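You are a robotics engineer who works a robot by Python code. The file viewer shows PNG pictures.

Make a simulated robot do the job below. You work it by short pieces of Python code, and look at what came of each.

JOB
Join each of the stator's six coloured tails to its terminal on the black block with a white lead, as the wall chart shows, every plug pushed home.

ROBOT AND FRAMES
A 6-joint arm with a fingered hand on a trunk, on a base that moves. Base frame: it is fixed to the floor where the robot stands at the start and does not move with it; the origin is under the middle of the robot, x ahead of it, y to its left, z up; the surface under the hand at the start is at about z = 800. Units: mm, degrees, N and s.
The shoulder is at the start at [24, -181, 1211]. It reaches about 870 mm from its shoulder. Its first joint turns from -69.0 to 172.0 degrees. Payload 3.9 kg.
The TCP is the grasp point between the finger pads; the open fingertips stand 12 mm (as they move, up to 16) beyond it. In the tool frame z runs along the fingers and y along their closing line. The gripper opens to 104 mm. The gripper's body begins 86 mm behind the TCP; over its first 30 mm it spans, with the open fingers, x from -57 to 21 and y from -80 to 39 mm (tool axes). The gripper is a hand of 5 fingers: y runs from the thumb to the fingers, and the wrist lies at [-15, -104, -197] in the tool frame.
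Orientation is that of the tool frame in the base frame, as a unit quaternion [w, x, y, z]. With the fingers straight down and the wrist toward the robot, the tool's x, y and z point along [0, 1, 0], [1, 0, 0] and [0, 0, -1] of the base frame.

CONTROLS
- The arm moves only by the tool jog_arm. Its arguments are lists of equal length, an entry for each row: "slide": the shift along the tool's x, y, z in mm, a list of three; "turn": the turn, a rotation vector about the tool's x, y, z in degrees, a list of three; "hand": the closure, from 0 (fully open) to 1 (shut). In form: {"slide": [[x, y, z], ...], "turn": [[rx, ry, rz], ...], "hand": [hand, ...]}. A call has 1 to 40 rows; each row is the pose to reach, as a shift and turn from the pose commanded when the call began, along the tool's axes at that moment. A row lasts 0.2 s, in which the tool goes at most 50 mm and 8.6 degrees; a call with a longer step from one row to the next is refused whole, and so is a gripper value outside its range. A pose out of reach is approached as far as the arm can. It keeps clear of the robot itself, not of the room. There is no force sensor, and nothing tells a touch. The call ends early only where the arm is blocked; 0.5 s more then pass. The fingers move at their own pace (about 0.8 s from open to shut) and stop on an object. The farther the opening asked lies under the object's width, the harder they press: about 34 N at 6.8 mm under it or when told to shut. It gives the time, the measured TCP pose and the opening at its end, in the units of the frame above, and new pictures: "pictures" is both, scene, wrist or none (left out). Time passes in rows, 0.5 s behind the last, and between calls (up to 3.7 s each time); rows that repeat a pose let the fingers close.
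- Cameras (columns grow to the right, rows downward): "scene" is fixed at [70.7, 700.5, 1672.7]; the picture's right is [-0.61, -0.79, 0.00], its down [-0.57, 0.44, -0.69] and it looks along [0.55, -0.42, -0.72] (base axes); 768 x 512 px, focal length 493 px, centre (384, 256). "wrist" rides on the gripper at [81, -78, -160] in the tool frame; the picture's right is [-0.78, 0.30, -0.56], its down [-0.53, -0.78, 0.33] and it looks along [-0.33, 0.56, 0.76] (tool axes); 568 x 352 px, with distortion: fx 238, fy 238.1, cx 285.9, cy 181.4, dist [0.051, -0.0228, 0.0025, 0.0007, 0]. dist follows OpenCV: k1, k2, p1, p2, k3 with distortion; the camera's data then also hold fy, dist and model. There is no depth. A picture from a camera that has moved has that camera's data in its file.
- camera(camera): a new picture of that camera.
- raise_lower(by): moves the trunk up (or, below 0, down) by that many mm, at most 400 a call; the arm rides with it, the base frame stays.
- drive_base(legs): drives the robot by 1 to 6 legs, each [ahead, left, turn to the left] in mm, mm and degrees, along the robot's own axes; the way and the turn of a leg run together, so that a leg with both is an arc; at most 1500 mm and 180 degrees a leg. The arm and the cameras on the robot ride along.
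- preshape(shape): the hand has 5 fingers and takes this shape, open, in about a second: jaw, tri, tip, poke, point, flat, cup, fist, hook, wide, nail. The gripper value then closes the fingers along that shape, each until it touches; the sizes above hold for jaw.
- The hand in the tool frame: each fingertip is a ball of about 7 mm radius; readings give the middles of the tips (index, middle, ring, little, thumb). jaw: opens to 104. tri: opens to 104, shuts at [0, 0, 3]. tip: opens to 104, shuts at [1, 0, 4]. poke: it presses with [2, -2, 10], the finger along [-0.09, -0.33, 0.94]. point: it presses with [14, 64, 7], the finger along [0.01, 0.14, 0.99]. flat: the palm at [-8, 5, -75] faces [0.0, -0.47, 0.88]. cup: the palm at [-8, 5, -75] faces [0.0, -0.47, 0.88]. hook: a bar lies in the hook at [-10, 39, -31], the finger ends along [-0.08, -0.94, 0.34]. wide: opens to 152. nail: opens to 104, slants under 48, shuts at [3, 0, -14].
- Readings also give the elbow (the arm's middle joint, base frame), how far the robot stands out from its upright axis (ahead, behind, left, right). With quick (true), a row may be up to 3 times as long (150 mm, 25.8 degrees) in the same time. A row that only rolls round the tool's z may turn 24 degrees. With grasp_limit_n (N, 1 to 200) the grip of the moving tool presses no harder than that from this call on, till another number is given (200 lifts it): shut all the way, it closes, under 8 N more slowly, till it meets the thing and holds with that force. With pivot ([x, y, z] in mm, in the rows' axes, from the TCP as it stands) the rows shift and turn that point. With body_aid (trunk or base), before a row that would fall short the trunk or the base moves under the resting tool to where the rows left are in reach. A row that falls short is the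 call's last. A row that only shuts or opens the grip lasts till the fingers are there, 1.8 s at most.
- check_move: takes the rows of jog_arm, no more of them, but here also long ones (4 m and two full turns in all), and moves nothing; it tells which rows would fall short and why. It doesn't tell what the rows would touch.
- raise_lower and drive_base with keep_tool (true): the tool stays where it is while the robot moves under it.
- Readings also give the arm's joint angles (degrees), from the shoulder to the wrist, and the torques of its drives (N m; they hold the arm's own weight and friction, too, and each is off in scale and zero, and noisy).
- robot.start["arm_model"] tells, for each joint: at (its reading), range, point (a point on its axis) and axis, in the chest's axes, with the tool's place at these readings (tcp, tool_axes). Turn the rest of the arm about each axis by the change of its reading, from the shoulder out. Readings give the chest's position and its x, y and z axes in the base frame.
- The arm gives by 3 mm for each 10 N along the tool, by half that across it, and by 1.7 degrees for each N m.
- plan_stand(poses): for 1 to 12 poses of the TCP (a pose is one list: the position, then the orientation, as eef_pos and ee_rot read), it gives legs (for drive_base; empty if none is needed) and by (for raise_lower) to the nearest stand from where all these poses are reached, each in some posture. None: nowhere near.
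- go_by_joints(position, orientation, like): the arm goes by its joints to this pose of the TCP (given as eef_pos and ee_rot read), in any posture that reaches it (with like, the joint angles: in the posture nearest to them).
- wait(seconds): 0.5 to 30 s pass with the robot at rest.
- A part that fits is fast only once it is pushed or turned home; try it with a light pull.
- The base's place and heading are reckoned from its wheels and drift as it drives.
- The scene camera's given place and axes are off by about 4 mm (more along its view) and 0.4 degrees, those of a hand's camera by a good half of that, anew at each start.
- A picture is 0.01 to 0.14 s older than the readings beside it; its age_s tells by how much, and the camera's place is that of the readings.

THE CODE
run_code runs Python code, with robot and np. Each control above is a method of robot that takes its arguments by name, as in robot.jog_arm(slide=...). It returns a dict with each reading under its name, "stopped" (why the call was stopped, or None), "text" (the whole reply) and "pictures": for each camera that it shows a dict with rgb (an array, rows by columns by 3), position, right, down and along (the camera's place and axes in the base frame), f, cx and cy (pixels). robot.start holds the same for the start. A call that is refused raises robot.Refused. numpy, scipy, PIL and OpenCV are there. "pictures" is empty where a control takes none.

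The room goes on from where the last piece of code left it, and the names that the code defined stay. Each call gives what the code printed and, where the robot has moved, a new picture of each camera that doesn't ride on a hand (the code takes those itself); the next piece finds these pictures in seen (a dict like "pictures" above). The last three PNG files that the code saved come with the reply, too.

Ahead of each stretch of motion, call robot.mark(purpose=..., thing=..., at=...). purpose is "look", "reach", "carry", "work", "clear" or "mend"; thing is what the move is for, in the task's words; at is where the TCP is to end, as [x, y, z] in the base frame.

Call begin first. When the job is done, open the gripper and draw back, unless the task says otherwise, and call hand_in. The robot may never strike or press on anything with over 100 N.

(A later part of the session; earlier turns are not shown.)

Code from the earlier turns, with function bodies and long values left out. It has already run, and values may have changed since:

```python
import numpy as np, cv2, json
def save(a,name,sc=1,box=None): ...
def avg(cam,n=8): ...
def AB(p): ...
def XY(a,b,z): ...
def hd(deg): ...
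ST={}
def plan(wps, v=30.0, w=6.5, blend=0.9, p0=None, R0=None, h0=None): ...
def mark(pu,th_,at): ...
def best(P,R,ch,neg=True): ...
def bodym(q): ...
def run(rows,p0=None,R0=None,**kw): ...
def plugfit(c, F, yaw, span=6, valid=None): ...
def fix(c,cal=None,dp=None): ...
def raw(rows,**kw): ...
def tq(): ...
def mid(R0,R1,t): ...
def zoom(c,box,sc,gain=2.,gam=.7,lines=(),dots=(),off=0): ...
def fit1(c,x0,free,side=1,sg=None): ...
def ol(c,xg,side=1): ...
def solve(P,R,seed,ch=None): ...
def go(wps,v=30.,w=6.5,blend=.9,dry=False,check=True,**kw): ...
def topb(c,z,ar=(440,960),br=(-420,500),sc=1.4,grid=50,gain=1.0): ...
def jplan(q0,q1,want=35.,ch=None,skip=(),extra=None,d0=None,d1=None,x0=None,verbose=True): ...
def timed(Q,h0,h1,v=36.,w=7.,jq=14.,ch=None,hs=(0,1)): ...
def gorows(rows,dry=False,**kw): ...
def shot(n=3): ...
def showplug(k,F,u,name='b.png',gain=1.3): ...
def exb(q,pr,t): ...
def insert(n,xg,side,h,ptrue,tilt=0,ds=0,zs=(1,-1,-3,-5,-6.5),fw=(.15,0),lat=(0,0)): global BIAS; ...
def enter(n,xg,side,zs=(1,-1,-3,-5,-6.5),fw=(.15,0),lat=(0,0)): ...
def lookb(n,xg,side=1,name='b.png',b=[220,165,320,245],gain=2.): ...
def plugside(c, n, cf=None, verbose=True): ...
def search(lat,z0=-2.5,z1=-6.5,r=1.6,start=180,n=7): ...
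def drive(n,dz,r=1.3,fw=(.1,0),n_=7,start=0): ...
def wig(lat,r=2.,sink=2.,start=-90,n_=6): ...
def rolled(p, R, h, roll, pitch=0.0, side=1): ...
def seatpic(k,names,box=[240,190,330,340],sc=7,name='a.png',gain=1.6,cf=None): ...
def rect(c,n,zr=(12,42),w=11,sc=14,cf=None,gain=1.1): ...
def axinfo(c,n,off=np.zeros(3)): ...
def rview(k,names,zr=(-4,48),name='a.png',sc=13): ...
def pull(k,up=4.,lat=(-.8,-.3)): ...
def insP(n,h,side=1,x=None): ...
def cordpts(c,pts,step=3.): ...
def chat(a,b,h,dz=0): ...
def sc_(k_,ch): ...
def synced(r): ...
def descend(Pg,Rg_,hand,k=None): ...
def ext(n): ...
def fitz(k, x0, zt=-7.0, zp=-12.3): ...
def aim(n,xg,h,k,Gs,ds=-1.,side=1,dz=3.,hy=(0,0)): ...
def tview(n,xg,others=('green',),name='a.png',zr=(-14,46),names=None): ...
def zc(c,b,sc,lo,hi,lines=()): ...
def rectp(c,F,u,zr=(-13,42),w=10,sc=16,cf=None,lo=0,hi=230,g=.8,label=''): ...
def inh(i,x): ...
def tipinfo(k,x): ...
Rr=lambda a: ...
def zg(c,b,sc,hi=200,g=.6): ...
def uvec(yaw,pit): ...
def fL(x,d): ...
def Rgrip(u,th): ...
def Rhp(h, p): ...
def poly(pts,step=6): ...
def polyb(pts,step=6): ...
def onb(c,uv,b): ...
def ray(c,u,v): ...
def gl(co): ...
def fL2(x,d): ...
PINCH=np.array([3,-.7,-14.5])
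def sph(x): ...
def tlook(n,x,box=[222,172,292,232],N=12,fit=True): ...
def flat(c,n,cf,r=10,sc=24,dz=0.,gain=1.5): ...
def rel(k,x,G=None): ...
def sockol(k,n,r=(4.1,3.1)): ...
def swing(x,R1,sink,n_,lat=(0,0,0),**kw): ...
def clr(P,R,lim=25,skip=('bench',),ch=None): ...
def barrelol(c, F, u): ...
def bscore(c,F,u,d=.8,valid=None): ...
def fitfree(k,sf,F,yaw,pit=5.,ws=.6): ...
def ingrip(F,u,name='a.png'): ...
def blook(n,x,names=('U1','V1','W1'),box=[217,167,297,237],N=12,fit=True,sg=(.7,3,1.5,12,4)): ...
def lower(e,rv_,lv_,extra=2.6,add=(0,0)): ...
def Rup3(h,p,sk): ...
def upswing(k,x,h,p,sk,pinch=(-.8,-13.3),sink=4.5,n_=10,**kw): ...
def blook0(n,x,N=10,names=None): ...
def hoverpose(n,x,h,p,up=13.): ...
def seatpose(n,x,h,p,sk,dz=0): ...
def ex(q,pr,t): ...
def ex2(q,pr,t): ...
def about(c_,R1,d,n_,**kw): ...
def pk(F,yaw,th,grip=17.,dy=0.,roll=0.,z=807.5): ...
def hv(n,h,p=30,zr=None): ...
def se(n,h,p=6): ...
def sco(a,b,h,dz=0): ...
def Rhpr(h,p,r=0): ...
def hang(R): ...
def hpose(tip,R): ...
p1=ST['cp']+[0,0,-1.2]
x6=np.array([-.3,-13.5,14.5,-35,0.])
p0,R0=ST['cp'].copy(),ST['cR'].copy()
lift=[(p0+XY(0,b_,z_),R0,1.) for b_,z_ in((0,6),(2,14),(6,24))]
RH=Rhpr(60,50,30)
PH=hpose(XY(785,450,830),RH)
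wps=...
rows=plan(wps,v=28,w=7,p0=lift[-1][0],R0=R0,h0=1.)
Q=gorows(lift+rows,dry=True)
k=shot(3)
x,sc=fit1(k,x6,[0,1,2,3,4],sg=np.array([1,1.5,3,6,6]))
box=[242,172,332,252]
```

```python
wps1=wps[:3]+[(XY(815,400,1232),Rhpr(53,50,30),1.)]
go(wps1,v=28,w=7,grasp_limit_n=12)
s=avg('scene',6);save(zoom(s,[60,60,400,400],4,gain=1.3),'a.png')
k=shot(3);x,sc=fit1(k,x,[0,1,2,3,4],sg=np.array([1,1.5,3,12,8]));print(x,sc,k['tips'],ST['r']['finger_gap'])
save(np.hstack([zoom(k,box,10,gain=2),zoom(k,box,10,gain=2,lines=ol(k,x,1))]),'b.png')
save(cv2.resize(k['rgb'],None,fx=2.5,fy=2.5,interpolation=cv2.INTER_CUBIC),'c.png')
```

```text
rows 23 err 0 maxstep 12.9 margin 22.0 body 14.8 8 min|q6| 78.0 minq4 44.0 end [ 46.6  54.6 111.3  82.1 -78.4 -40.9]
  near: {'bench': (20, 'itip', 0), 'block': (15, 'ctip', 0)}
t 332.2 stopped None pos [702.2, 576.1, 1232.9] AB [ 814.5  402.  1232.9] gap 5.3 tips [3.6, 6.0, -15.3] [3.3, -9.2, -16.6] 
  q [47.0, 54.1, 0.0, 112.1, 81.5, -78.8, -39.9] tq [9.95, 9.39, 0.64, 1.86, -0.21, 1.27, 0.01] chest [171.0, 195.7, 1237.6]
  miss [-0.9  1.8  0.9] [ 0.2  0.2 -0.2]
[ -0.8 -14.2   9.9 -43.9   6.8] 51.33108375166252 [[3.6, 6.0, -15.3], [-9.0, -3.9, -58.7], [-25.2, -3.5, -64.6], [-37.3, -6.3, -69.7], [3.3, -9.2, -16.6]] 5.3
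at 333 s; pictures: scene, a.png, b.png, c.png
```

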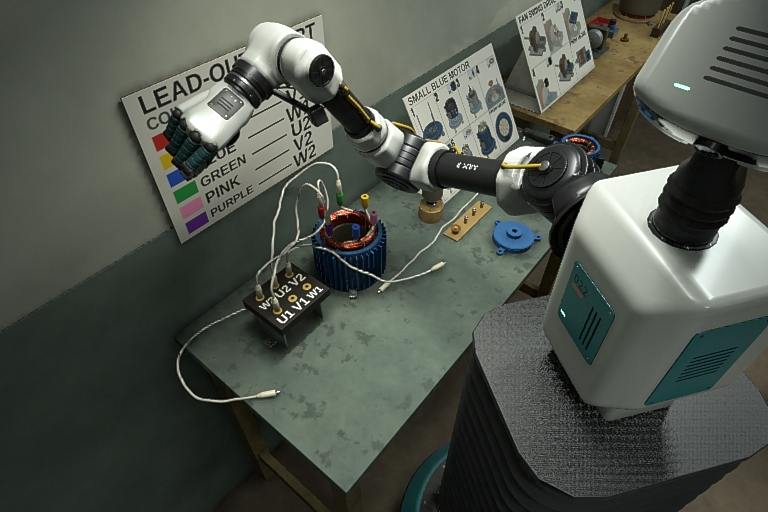

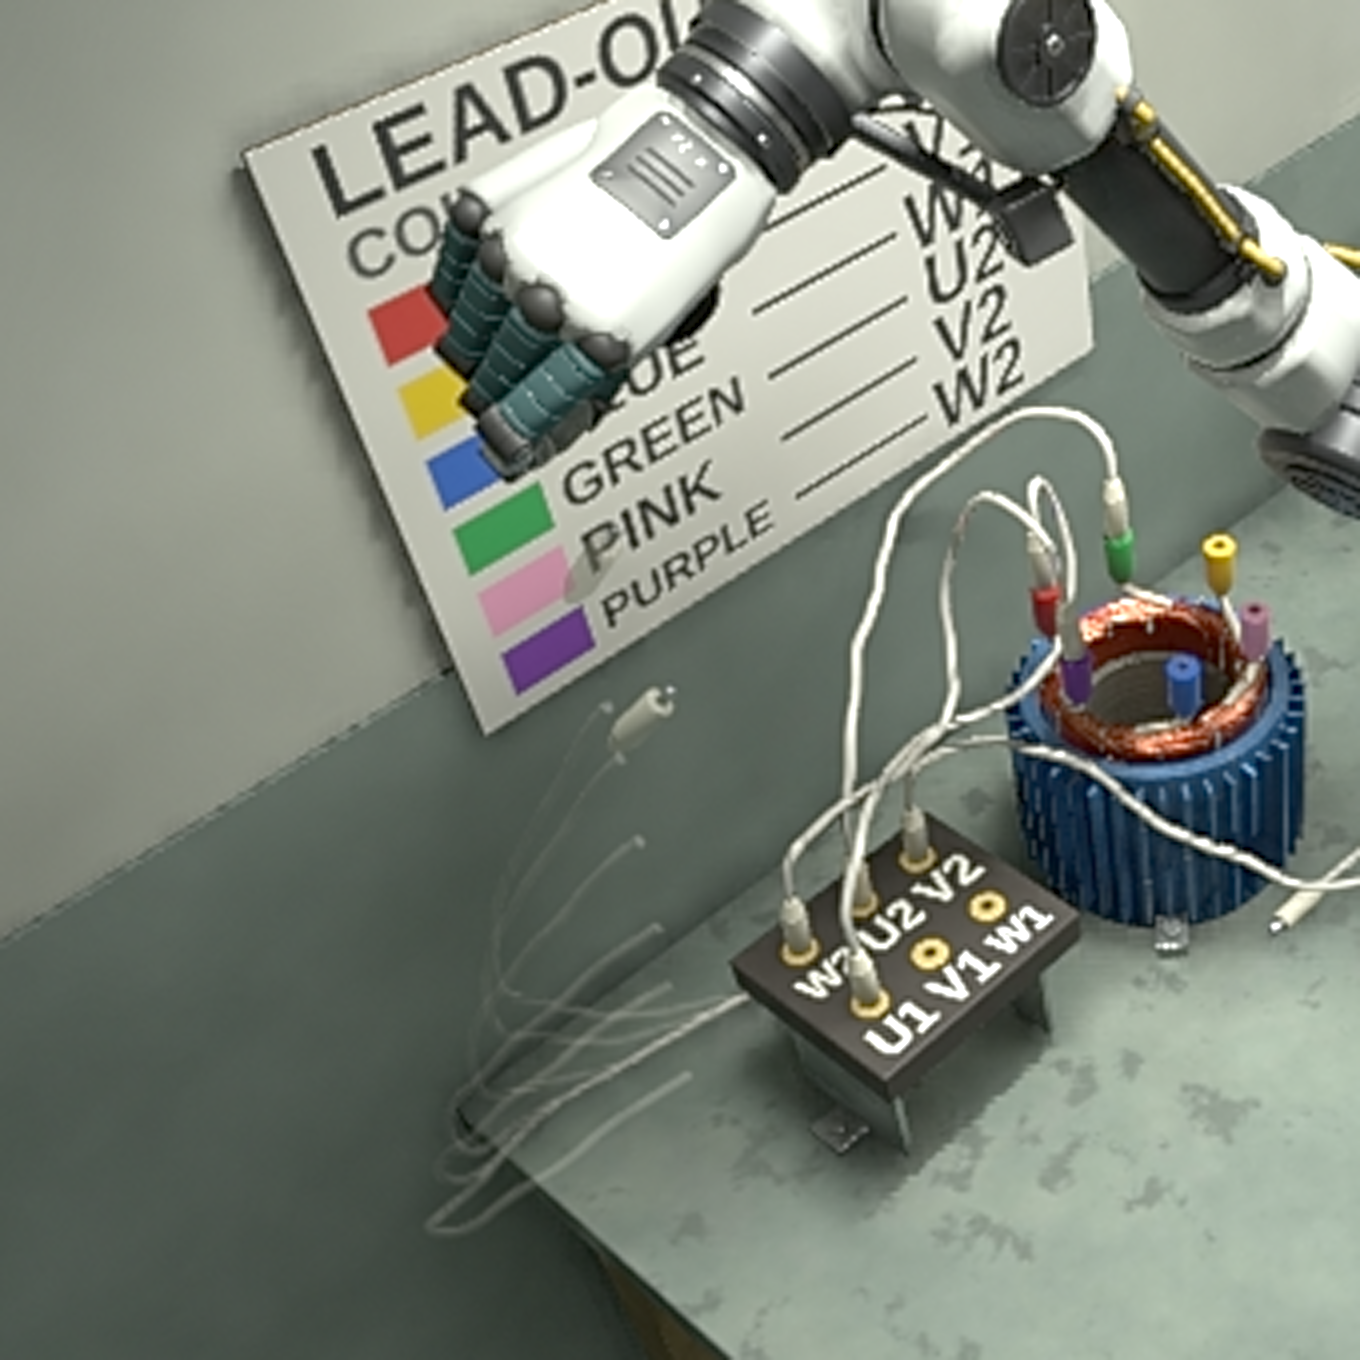

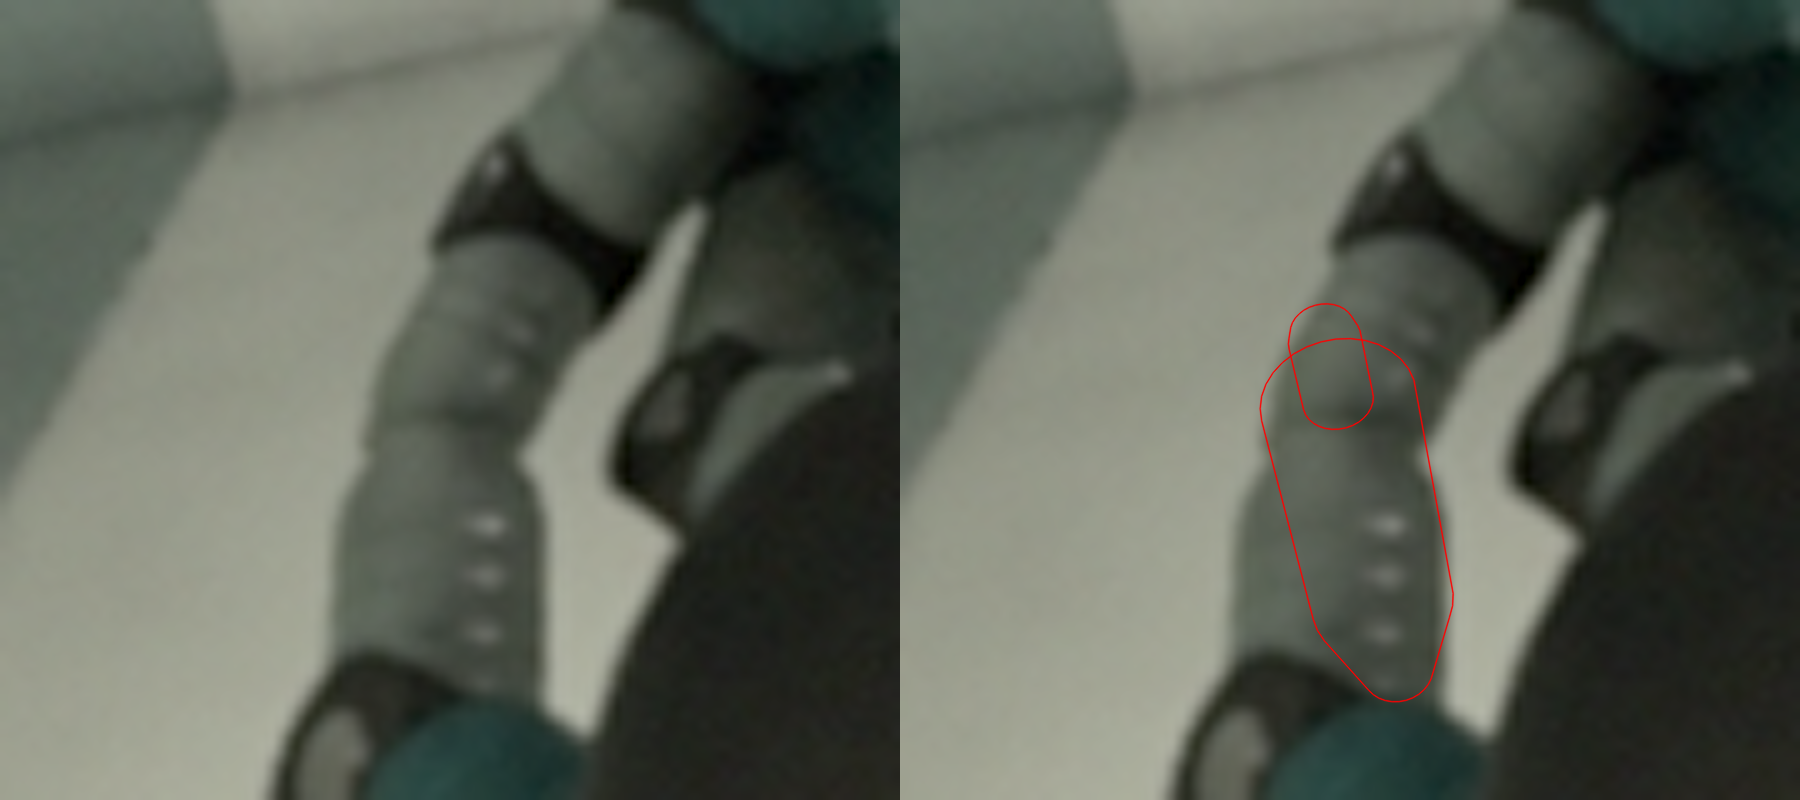

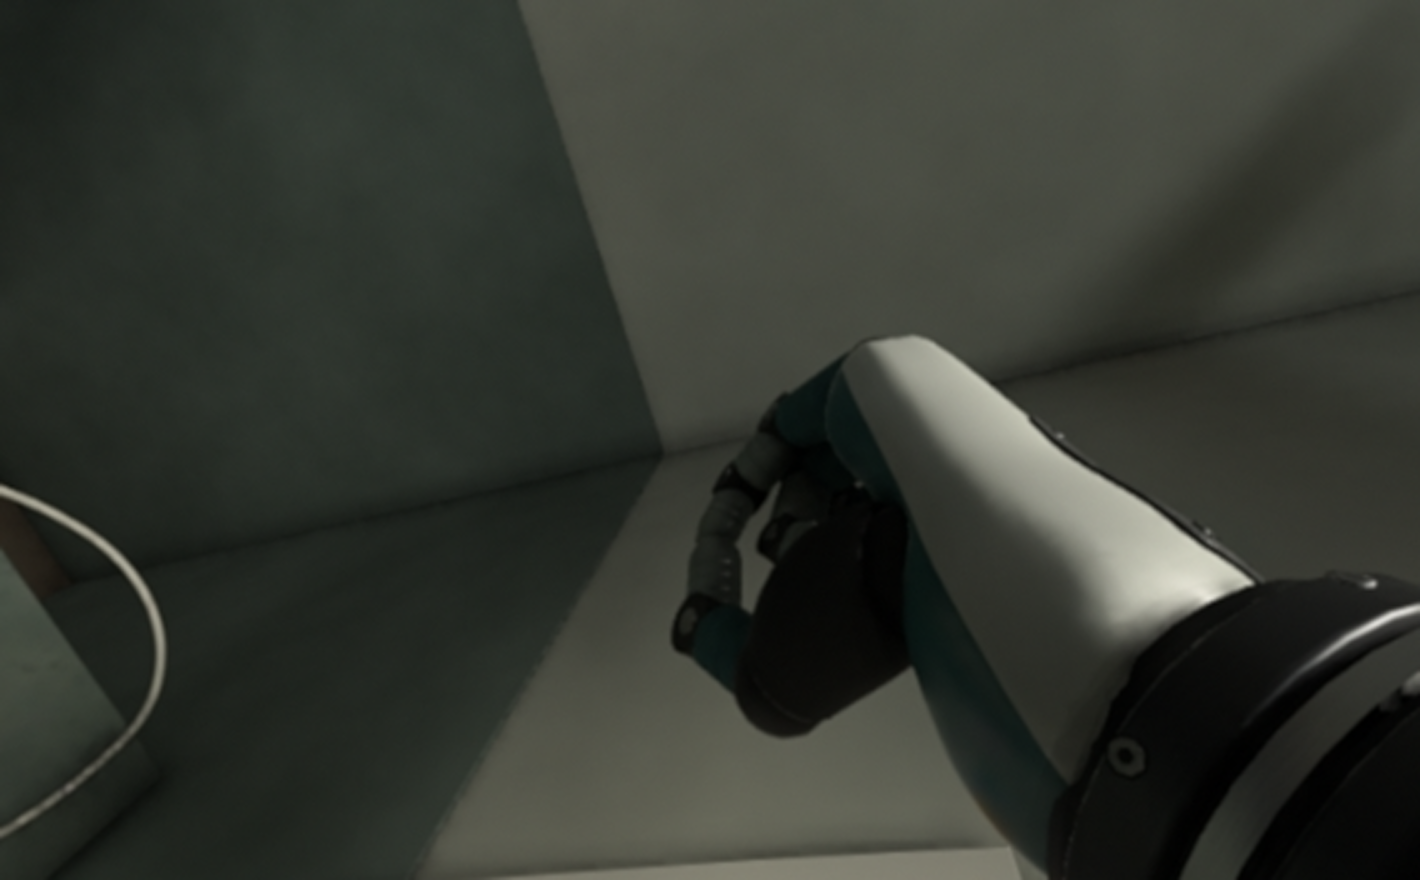

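```python
s=avg('scene',10);sf=fix(s)
save(topb(sf,806,ar=(560,960),br=(150,640),sc=3.4,gain=1.3),'a.png')
save(zoom(s,[160,230,360,430],7,gain=1.3),'b.png');print(s['sd'])
```

```text
1.1264298815476725
at 335 s; pictures: a.png, b.png
```

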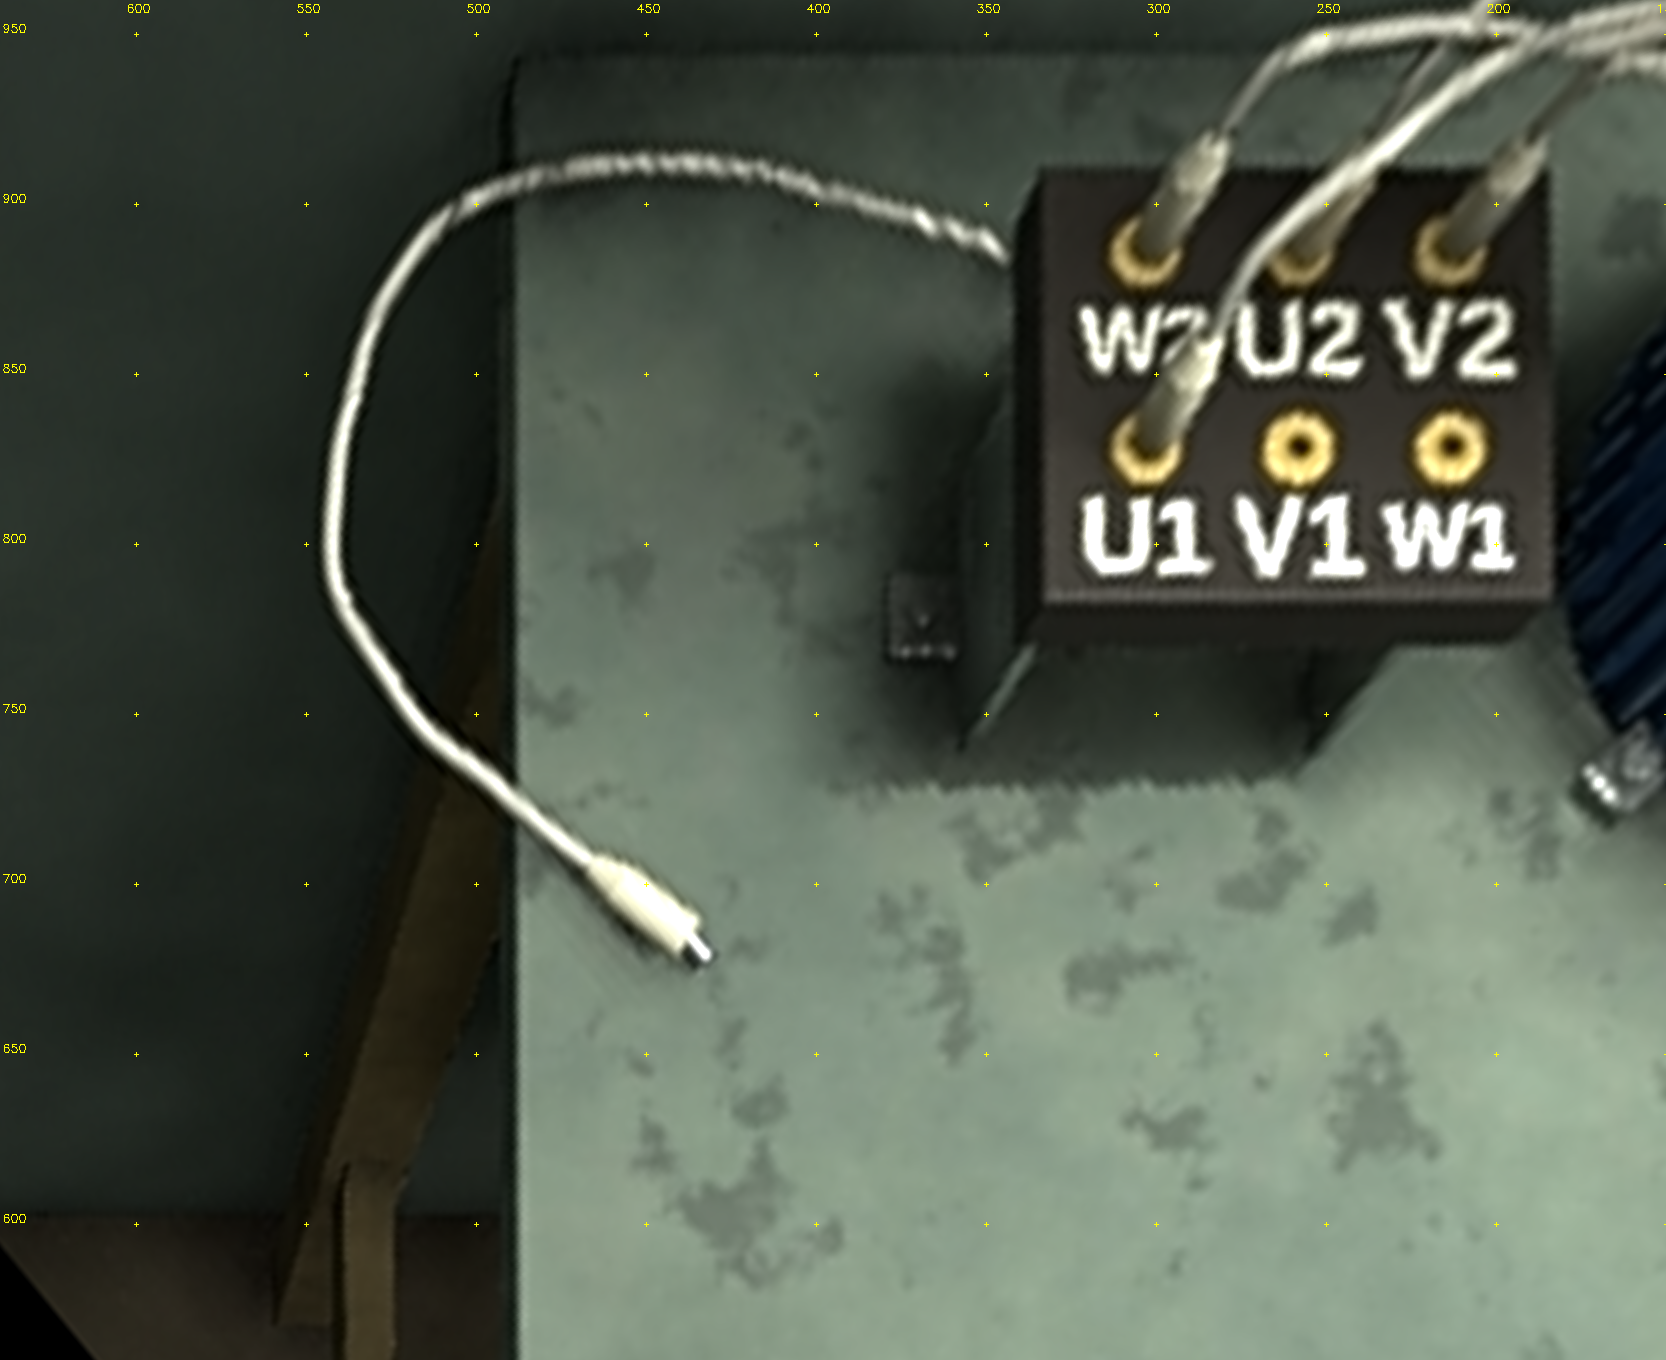

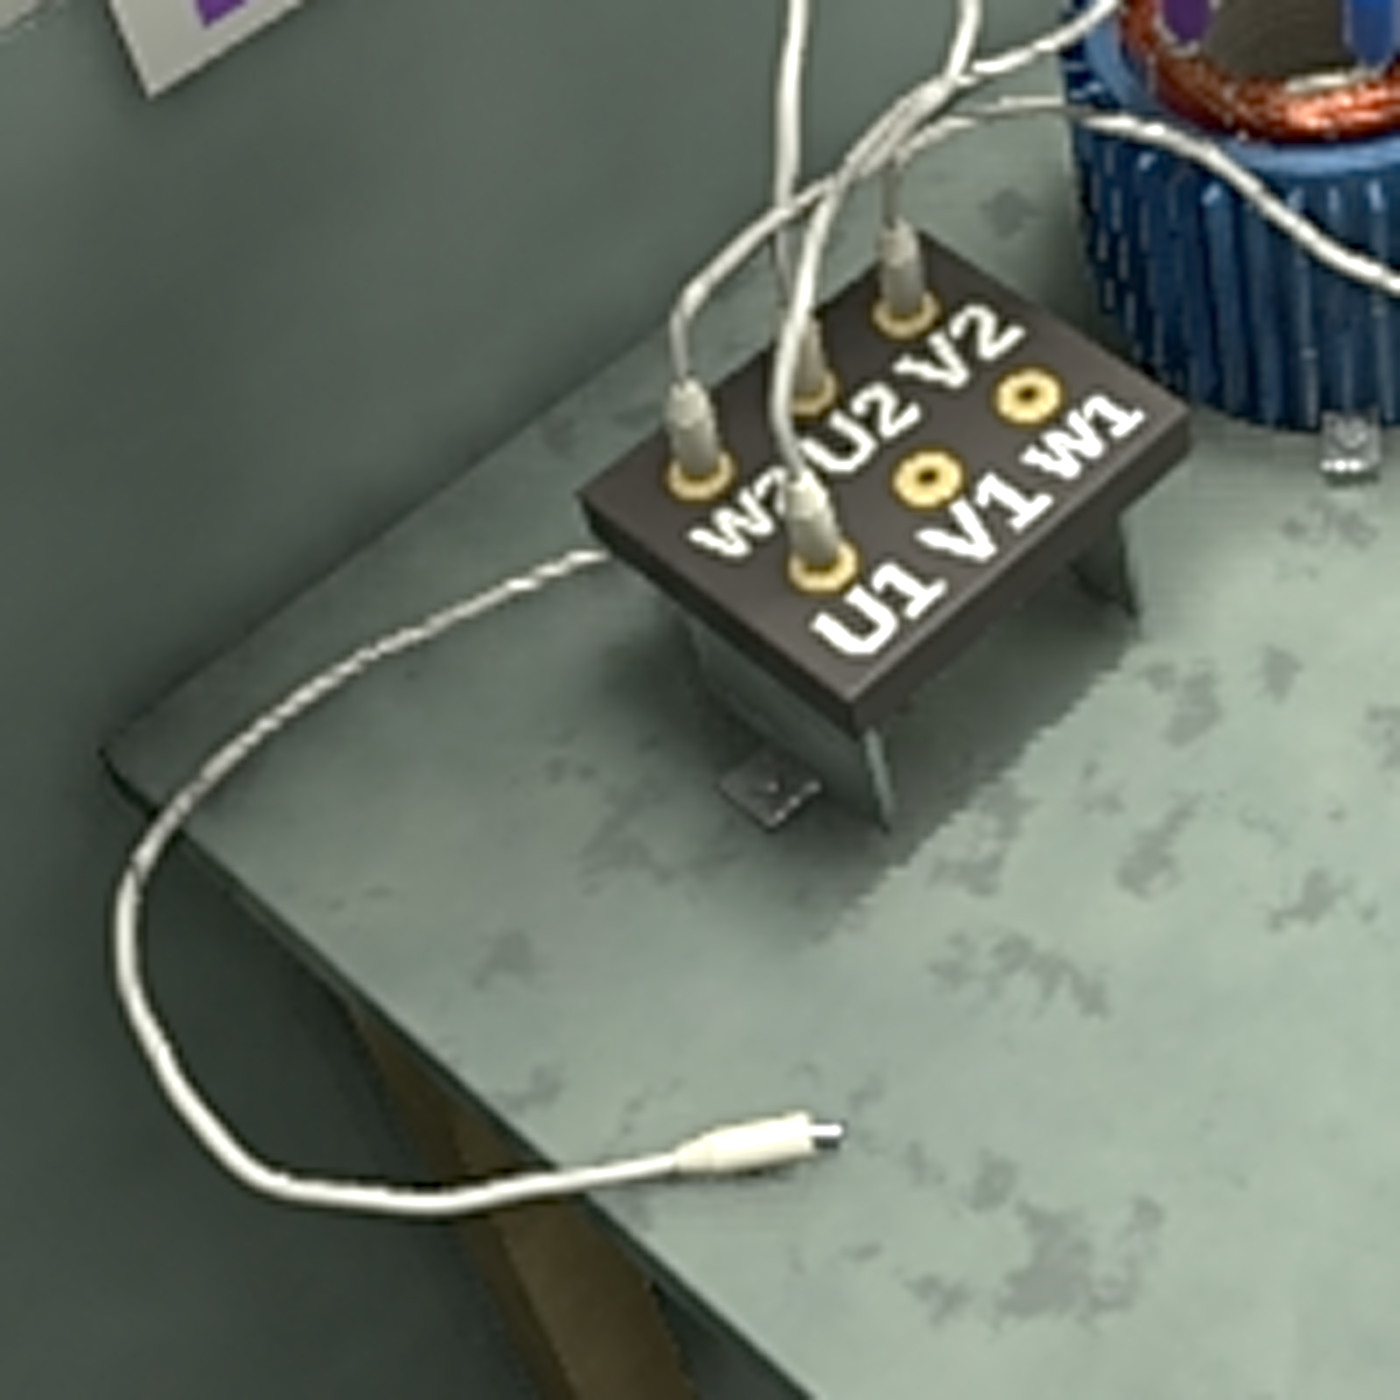

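```python
FP,yP,sc=plugfit(sf,XY(685.5,439,808),230);print(AB(FP),yP,sc)
showplug(s,FP,hd(yP),'a.png')
for st in[(220,168,53),(105,115,46),(110,140,42),(120,130,44),(130,140,46)]:
    ch=chat(*st)
    for th in(2,10,18):print(st,th,clr(*pk(FP,yP,th,17.),lim=30,ch=ch),best(*pk(FP,yP,th,17.),ch)[1])
```

```text
[683.1 437.9 808. ] 232.04828746782405 95.08198
(220, 168, 53) 2 (11, {'plug W2': (27, 'wrist'), 'plug U1': (22, 'bracket'), 'cord W2': (24, 'wrist'), 'cord L1': (24, 'wrist')}) [  36.9    9.9   68.2   46.2 -103.8  -82.9]
(220, 168, 53) 10 (8, {'plug U1': (21, 'cam'), 'cord L1': (18, 'cam')}) [  43.4    9.    56.1   44.5 -106.5  -82.4]
(220, 168, 53) 18 (9, {'plug U1': (25, 'cam'), 'cord L1': (21, 'cam')}) [  53.1    8.    36.7   41.5 -105.9  -84.7]
(105, 115, 46) 2 (-99, None) None
(105, 115, 46) 10 (-99, None) None
(105, 115, 46) 18 (-99, None) None
(110, 140, 42) 2 (-99, None) None
(110, 140, 42) 10 (-99, None) None
(110, 140, 42) 18 (-99, None) None
(120, 130, 44) 2 (-99, None) None
(120, 130, 44) 10 (-99, None) None
(120, 130, 44) 18 (-99, None) None
(130, 140, 46) 2 (-99, None) None
(130, 140, 46) 10 (-99, None) None
(130, 140, 46) 18 (-99, None) None
at 335 s; pictures: a.png
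```

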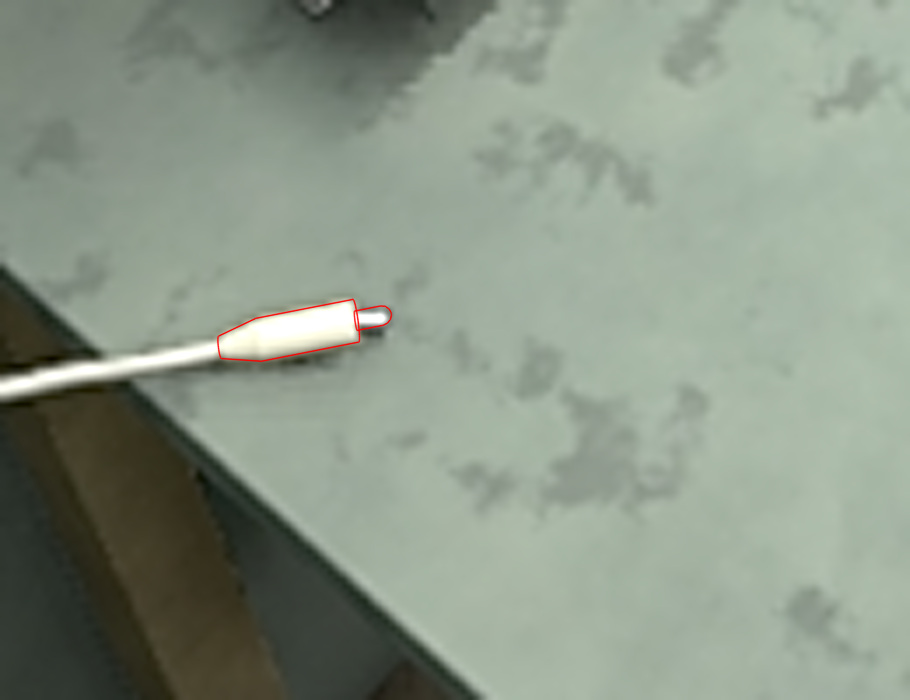

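```python
for dy in(0,-6,-12):
    for th in(0,4):
        P,R=pk(FP,yP,th,17.5,dy);print(dy,th,clr(P,R,lim=30),best(P,R,ST['ch'])[1])
GP=pk(FP,yP,3,17.5,-4);HvP=(GP[0]+[0,0,20],GP[1])
rows,Q=go([(XY(730,470,1060),mid(ST['cR'],GP[1],.55),.8),(GP[0]+XY(-8,15,110),mid(ST['cR'],GP[1],.95),.8),(GP[0]+[0,0,50],GP[1],.8,24),(HvP[0],HvP[1],.8,14)],v=36,dry=True)
print(Q[::2].round())
```

```text
0 0 (11, {'plug W2': (26, 'wrist'), 'plug U1': (21, 'bracket'), 'cord W2': (22, 'wrist'), 'cord L1': (19, 'wrist')}) [  34.9   10.3   71.6   46.7 -103.1  -82.9]
0 4 (10, {'plug U1': (23, 'cam'), 'cord W2': (28, 'wrist'), 'cord L1': (23, 'cam')}) [  37.9    9.8   66.4   46.  -104.9  -82.3]
-6 0 (14, {'block': (28, 'flange2'), 'plug W2': (21, 'wrist'), 'plug U1': (16, 'wrist'), 'cord W2': (16, 'wrist'), 'cord L1': (9, 'wrist')}) [  32.5   10.8   75.3   47.  -100.3  -77. ]
-6 4 (12, {'plug W2': (23, 'wrist'), 'plug U1': (24, 'wrist'), 'cord W2': (20, 'wrist'), 'cord L1': (19, 'wrist')}) [  35.3   10.5   70.5   46.9 -102.3  -76.3]
-12 0 (17, {'block': (24, 'flange2'), 'plug W2': (19, 'wrist'), 'plug U1': (9, 'wrist'), 'cord W2': (12, 'wrist'), 'cord L1': (-1, 'wrist')}) [ 30.2  11.2  78.8  46.6 -97.4 -71.3]
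-12 4 (15, {'block': (26, 'flange2'), 'plug W2': (19, 'wrist'), 'plug U1': (15, 'wrist'), 'cord W2': (13, 'wrist'), 'cord L1': (9, 'wrist')}) [ 32.9  11.1  74.4  47.2 -99.5 -70.4]
rows 18 err 0 maxstep 5.6 margin 2.0 body 24.5 17 min|q6| 80.0 minq4 74.0 end [  35.6   10.8   73.9   48.  -105.2  -75.8]
  near: {'bench': (17, 'itip', 17)}
[[  47.   53.  111.   81.  -80.  -41.]
 [  46.   46.  111.   78.  -87.  -41.]
 [  45.   35.  109.   72.  -97.  -44.]
 [  44.   24.  105.   65. -106.  -48.]
 [  41.   18.   99.   60. -110.  -53.]
 [  39.   13.   91.   55. -113.  -61.]
 [  37.   11.   83.   51. -111.  -67.]
 [  36.   11.   77.   49. -108.  -73.]
 [  36.   11.   74.   48. -105.  -76.]]
at 335 s; pictures: scene
```

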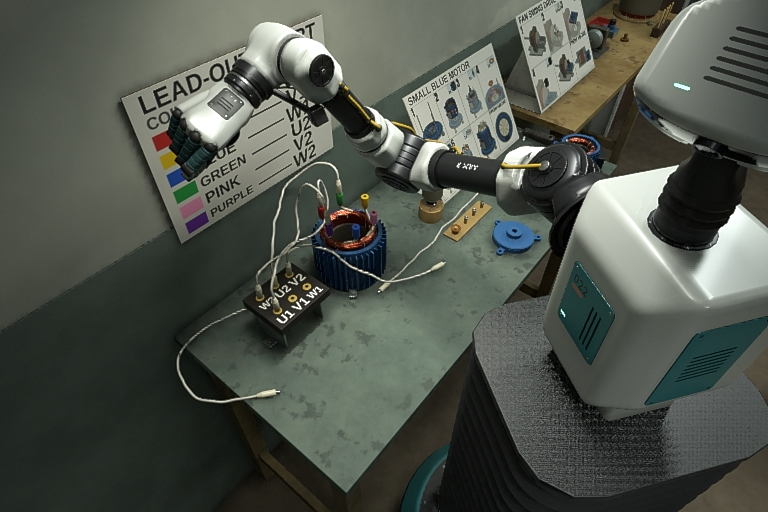

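```python
GP=pk(FP,yP,3,17.5,-3);HvP=(GP[0]+[0,0,20],GP[1]);qHv=best(*HvP,ST['ch'])[1]
qs=solve(ST['cp'],ST['cR'],ST['q'])
def ex3(q,pr,t):return [max(0,-107-q[4])]
Q=jplan(qs,qHv,want=40,extra=ex3,d1=XY(0,0,-1))
rows=timed(Q,1.,.8,v=34,w=7,hs=(0,.4))
Qa=gorows(rows,dry=True)
for (p,R,h),q in list(zip(rows,Qa))[::2]:print(AB(p).round(),q.round())
```

```text
via [ -5.   2.   9.   6.   1.   3.  -3. -10.  15.   3. -17.  19.] cost 13.5
rows 16 err 0 maxstep 5.1 margin 8.0 body 24.5 15 min|q6| 80.0 minq4 73.0 end [  36.    10.7   73.3   47.7 -105.7  -76.8]
  near: {'bench': (17, 'itip', 15), 'cord W2': (29, 'wrist', 15), 'cord L1': (29, 'wrist', 15)}
every row is in reach
fingertips at the last pose, as now bent (base frame): [[568.0, 598.0, 827.0], [581.0, 609.0, 872.0], [590.0, 623.0, 878.0], [597.0, 633.0, 883.0], [578.0, 595.0, 829.0]]
[ 814.  402. 1225.] [ 47.  53. 111.  81. -80. -41.]
[ 807.  416. 1176.] [ 44.  48. 110.  79. -83. -44.]
[ 792.  432. 1114.] [ 41.  40. 107.  75. -89. -46.]
[ 770.  446. 1053.] [ 39.  33. 104.  70. -95. -49.]
[745. 456. 993.] [  38.   25.   99.   65. -101.  -53.]
[721. 463. 932.] [  37.   18.   92.   59. -106.  -59.]
[702. 463. 869.] [  36.   13.   82.   53. -107.  -67.]
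[695. 455. 819.] [  36.   11.   74.   48. -106.  -76.]
at 335 s; pictures: scene
```

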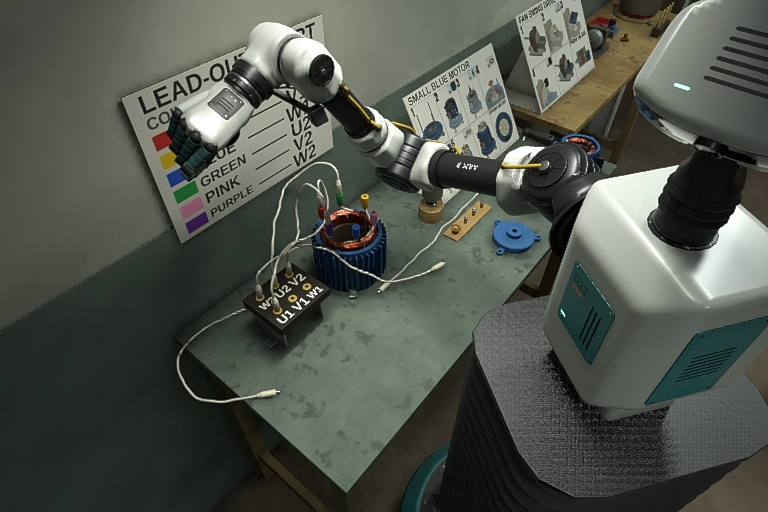

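```python
mark('mend','plug of the sixth white lead, which slipped and fell on the bench',GP[0])
gorows(rows)
k=shot(8);F,u,yaw,pit=fitfree(k,sf,FP,yP,pit=-3.);showplug(k,F,u,'a.png',gain=1.5)
save(cv2.resize(k['rgb'],None,fx=2.5,fy=2.5,interpolation=cv2.INTER_CUBIC),'c.png')
```

```text
rows 16 err 0 maxstep 5.1 margin 8.0 body 24.5 15 min|q6| 80.0 minq4 73.0 end [  36.    10.7   73.3   47.7 -105.7  -76.8]
  near: {'bench': (17, 'itip', 15), 'cord W2': (29, 'wrist', 15), 'cord L1': (29, 'wrist', 15)}
t 338.5 stopped None pos [573.6, 598.5, 812.9] AB [694.3 452.9 812.9] gap 20.2 tips [2.9, 16.9, -14.2] [3.1, -17.7, -14.6] 
  q [35.5, 10.9, 0.0, 74.4, 48.1, -106.2, -76.4] tq [14.39, 4.01, 0.59, 6.59, 0.17, 0.21, 0.02] chest [169.9, 196.1, 1237.8]
  miss [-0.6 -1.1 -0.2] [-0.   0.1  0.2]
F [680.9 437.5 808.4] yaw 231.6 pitch -0.7 scene shift [ 1.5 -0.1] 91.4
at 338 s; pictures: scene, a.png, c.png
```

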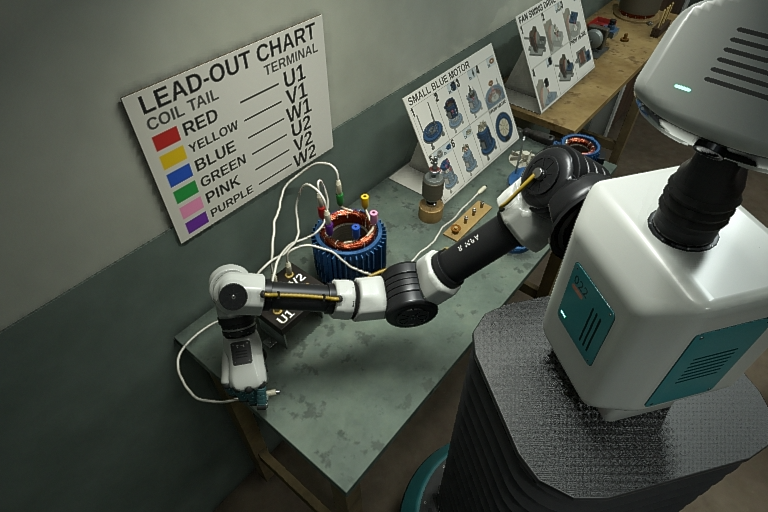

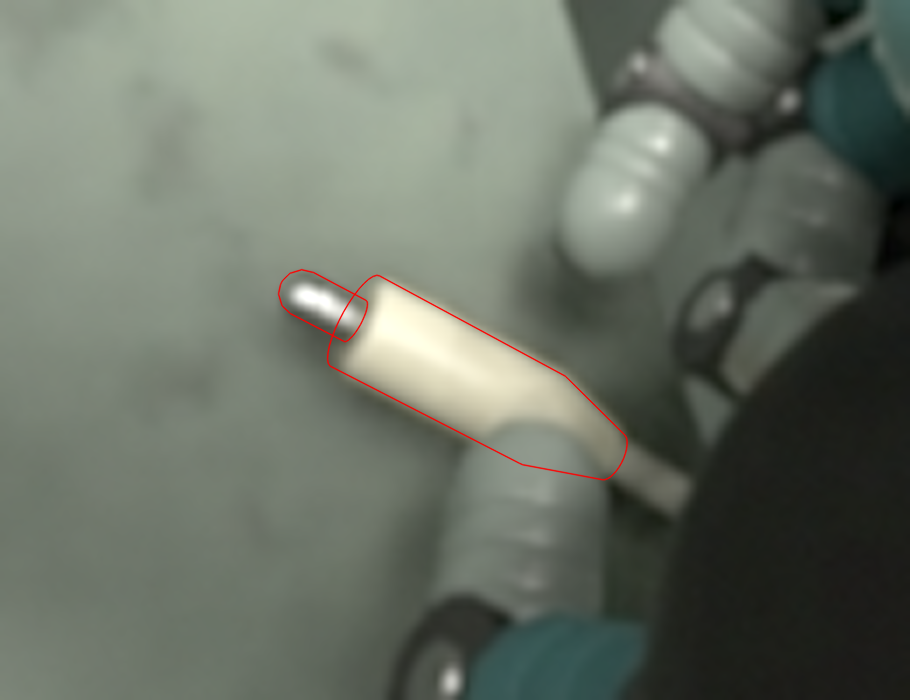

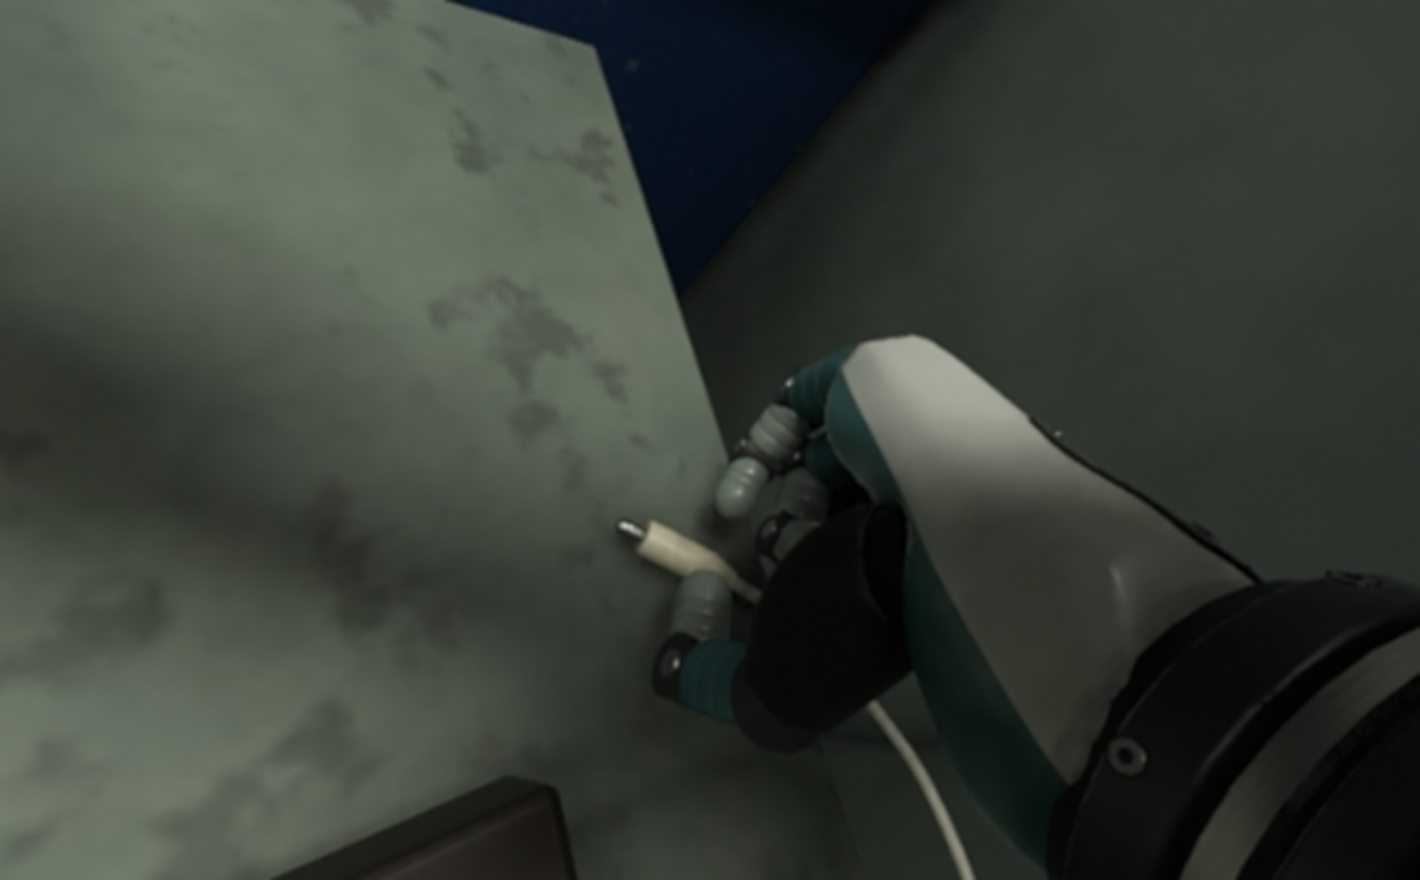

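```python
Pg,Rg_=pk(F,yaw,2,17.3,-3,z=806.0)
descend(Pg,Rg_,.8,k)
k=ingrip(F,u)
```

```text
t 339.7 stopped None pos [571.9, 598.9, 792.9] AB [692.8 453.7 792.9] gap 20.3 tips [2.9, 16.9, -14.2] [3.1, -17.7, -14.6] 
  q [34.1, 10.5, 0.0, 73.1, 47.0, -102.8, -78.0] tq [14.12, 3.86, 0.6, 6.19, 0.16, 0.35, -0.05] chest [169.9, 196.0, 1237.8]
  miss [-0.9 -0.   1.1] [-0.1  0.  -0.3]
F [-0.2 -0.7  1.4] G [690.9 451.6 807. ] want [690.9 451.3 805.5]
axis at x=3 [  3.   -0.5 -15.1] grip 18.1 pitch 1.4 skew -3.4
at 340 s; pictures: scene, a.png
```

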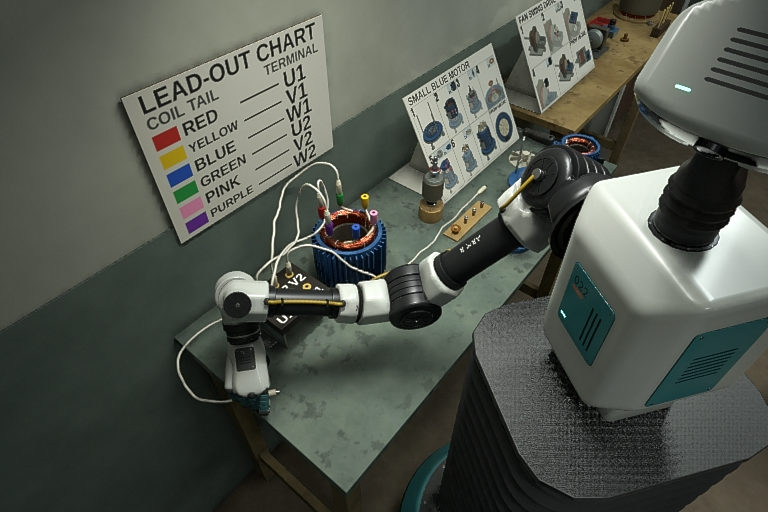

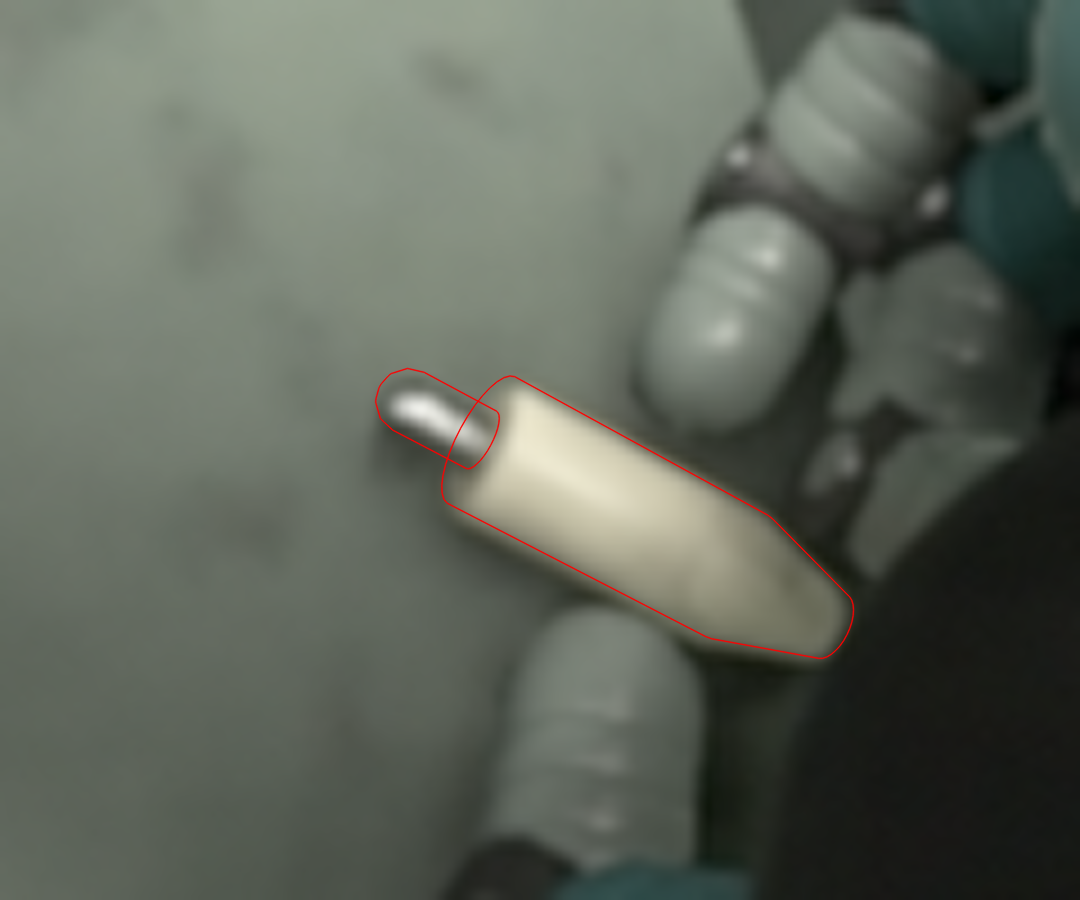

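```python
ut=np.array([1.,0,0])
SA=(105,115,45);chA=chat(*SA);chB=ST['ch']
for tip in[(790,450,825),(750,455,825)]:
    L=[]
    for h in range(30,106,15):
        for p in(20,35,50,65):
            for r in(-30,0,15,30,45):
                R=Rhpr(h,p,r);P=hpose(XY(*tip),R);s0,q0=best(P,R,chB)
                if s0>8:L.append((s0,best(P,R,chA)[0],h,p,r,AB(P).round().tolist()))
    print(tip,sorted(L,key=lambda t:-min(t[:2]))[:6])
for tip in[(640,410,802),(610,390,802),(580,400,802)]:
    L=[]
    for h in range(30,121,10):
        for p in(10,20,35,50,65):
            for r in(-30,-15,0,15,30,45):
                R=Rhpr(h,p,r);P=hpose(XY(*tip),R);s0,q0=best(P,R,chA)
                if s0>8:L.append((s0,h,p,r,AB(P).round().tolist()))
    print(tip,sorted(L)[::-1][:8])
```

```text
(790, 450, 825) [(21, 23, 75, 50, 45, [712.0, 427.0, 1214.0]), (21, 20, 45, 20, -30, [822.0, 370.0, 1194.0]), (16, 21, 60, 50, 30, [713.0, 424.0, 1207.0]), (16, 39, 75, 35, 45, [706.0, 439.0, 1208.0]), (33, 15, 60, 20, -30, [842.0, 381.0, 1194.0]), (14, 17, 30, 50, 45, [718.0, 488.0, 1214.0])]
(750, 455, 825) [(28, 14, 60, 20, -30, [802.0, 386.0, 1194.0]), (19, 14, 75, 50, 30, [682.0, 410.0, 1207.0]), (13, 17, 45, 20, -30, [782.0, 375.0, 1194.0]), (13, 23, 75, 50, 45, [672.0, 432.0, 1214.0]), (12, 31, 75, 35, 30, [672.0, 421.0, 1199.0]), (14, 11, 60, 50, 15, [686.0, 405.0, 1202.0])]
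(640, 410, 802) [(36, 70, 10, -15, [701.0, 349.0, 1158.0]), (33, 90, 35, 30, [573.0, 357.0, 1176.0]), (31, 60, 10, -30, [711.0, 355.0, 1170.0]), (30, 60, 10, -15, [689.0, 339.0, 1158.0]), (29, 80, 35, 15, [588.0, 346.0, 1170.0]), (28, 70, 20, -15, [673.0, 334.0, 1162.0]), (27, 90, 35, 45, [562.0, 378.0, 1185.0]), (26, 70, 35, 0, [612.0, 334.0, 1167.0])]
(610, 390, 802) [(34, 70, 10, -15, [671.0, 329.0, 1158.0]), (29, 70, 20, -15, [643.0, 314.0, 1162.0]), (28, 80, 10, -15, [681.0, 340.0, 1158.0]), (28, 70, 10, -30, [689.0, 348.0, 1170.0]), (27, 60, 10, -30, [681.0, 335.0, 1170.0]), (24, 60, 20, -30, [662.0, 321.0, 1171.0]), (23, 100, 50, 45, [549.0, 336.0, 1191.0]), (23, 90, 50, 45, [541.0, 347.0, 1191.0])]
(580, 400, 802) [(32, 80, 10, -15, [651.0, 350.0, 1158.0]), (29, 70, 10, -30, [659.0, 358.0, 1170.0]), (28, 70, 10, -15, [641.0, 339.0, 1158.0]), (25, 80, 35, 0, [565.0, 320.0, 1167.0]), (25, 80, 20, -15, [626.0, 331.0, 1162.0]), (24, 100, 50, 45, [519.0, 346.0, 1191.0]), (23, 70, 20, -15, [613.0, 324.0, 1162.0]), (21, 90, 50, 30, [526.0, 339.0, 1184.0])]
at 340 s; pictures: none, as the robot has not moved
```

```python
xg=np.array([-.8,-14.4,18,2,-4.])
for h in(20,10,0,-10,-20,-30,-40,-50):
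    print(h,'hover',clr(*hoverpose('yellow',xg,h,30,-1),ch=chA))
    for p in(10,):print('    seat',p,clr(*seatpose('yellow',xg,h,p,-2),ch=chA))
```

```text
20 hover (-99, None)
    seat 10 (-99, None)
10 hover (-99, None)
    seat 10 (-99, None)
0 hover (-99, None)
    seat 10 (-99, None)
-10 hover (-99, None)
    seat 10 (-99, None)
-20 hover (-99, None)
    seat 10 (-99, None)
-30 hover (-99, None)
    seat 10 (35, {'green': (23, 'iDIP'), 'yellow': (13, 'ttip'), 'pink': (17, 'palm'), 'blue': (20, 'iMCP'), 'plug green': (18, 'iDIP'), 'cord G': (24, 'iDIP'), 'cord W2': (25, 'iPIP')})
-40 hover (31, {'green': (20, 'iDIP'), 'yellow': (20, 'ttip'), 'plug green': (7, 'imid'), 'cord G': (11, 'imid'), 'cord W2': (22, 'iPIP')})
    seat 10 (38, {'green': (20, 'iDIP'), 'yellow': (13, 'ttip'), 'pink': (20, 'palm'), 'blue': (20, 'palm'), 'plug green': (14, 'iDIP'), 'cord G': (21, 'iDIP'), 'cord W2': (20, 'iPIP')})
-50 hover (35, {'green': (21, 'iDIP'), 'yellow': (20, 'ttip'), 'plug green': (3, 'imid'), 'cord G': (7, 'imid'), 'cord W2': (23, 'iprox')})
    seat 10 (42, {'green': (18, 'iDIP'), 'yellow': (13, 'ttip'), 'pink': (17, 'tmeta'), 'blue': (17, 'palm'), 'plug green': (11, 'imid'), 'cord G': (17, 'imid'), 'cord W2': (18, 'iPIP'), 'cord L1': (24, 'iPIP')})
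at 340 s; pictures: none, as the robot has not moved
```

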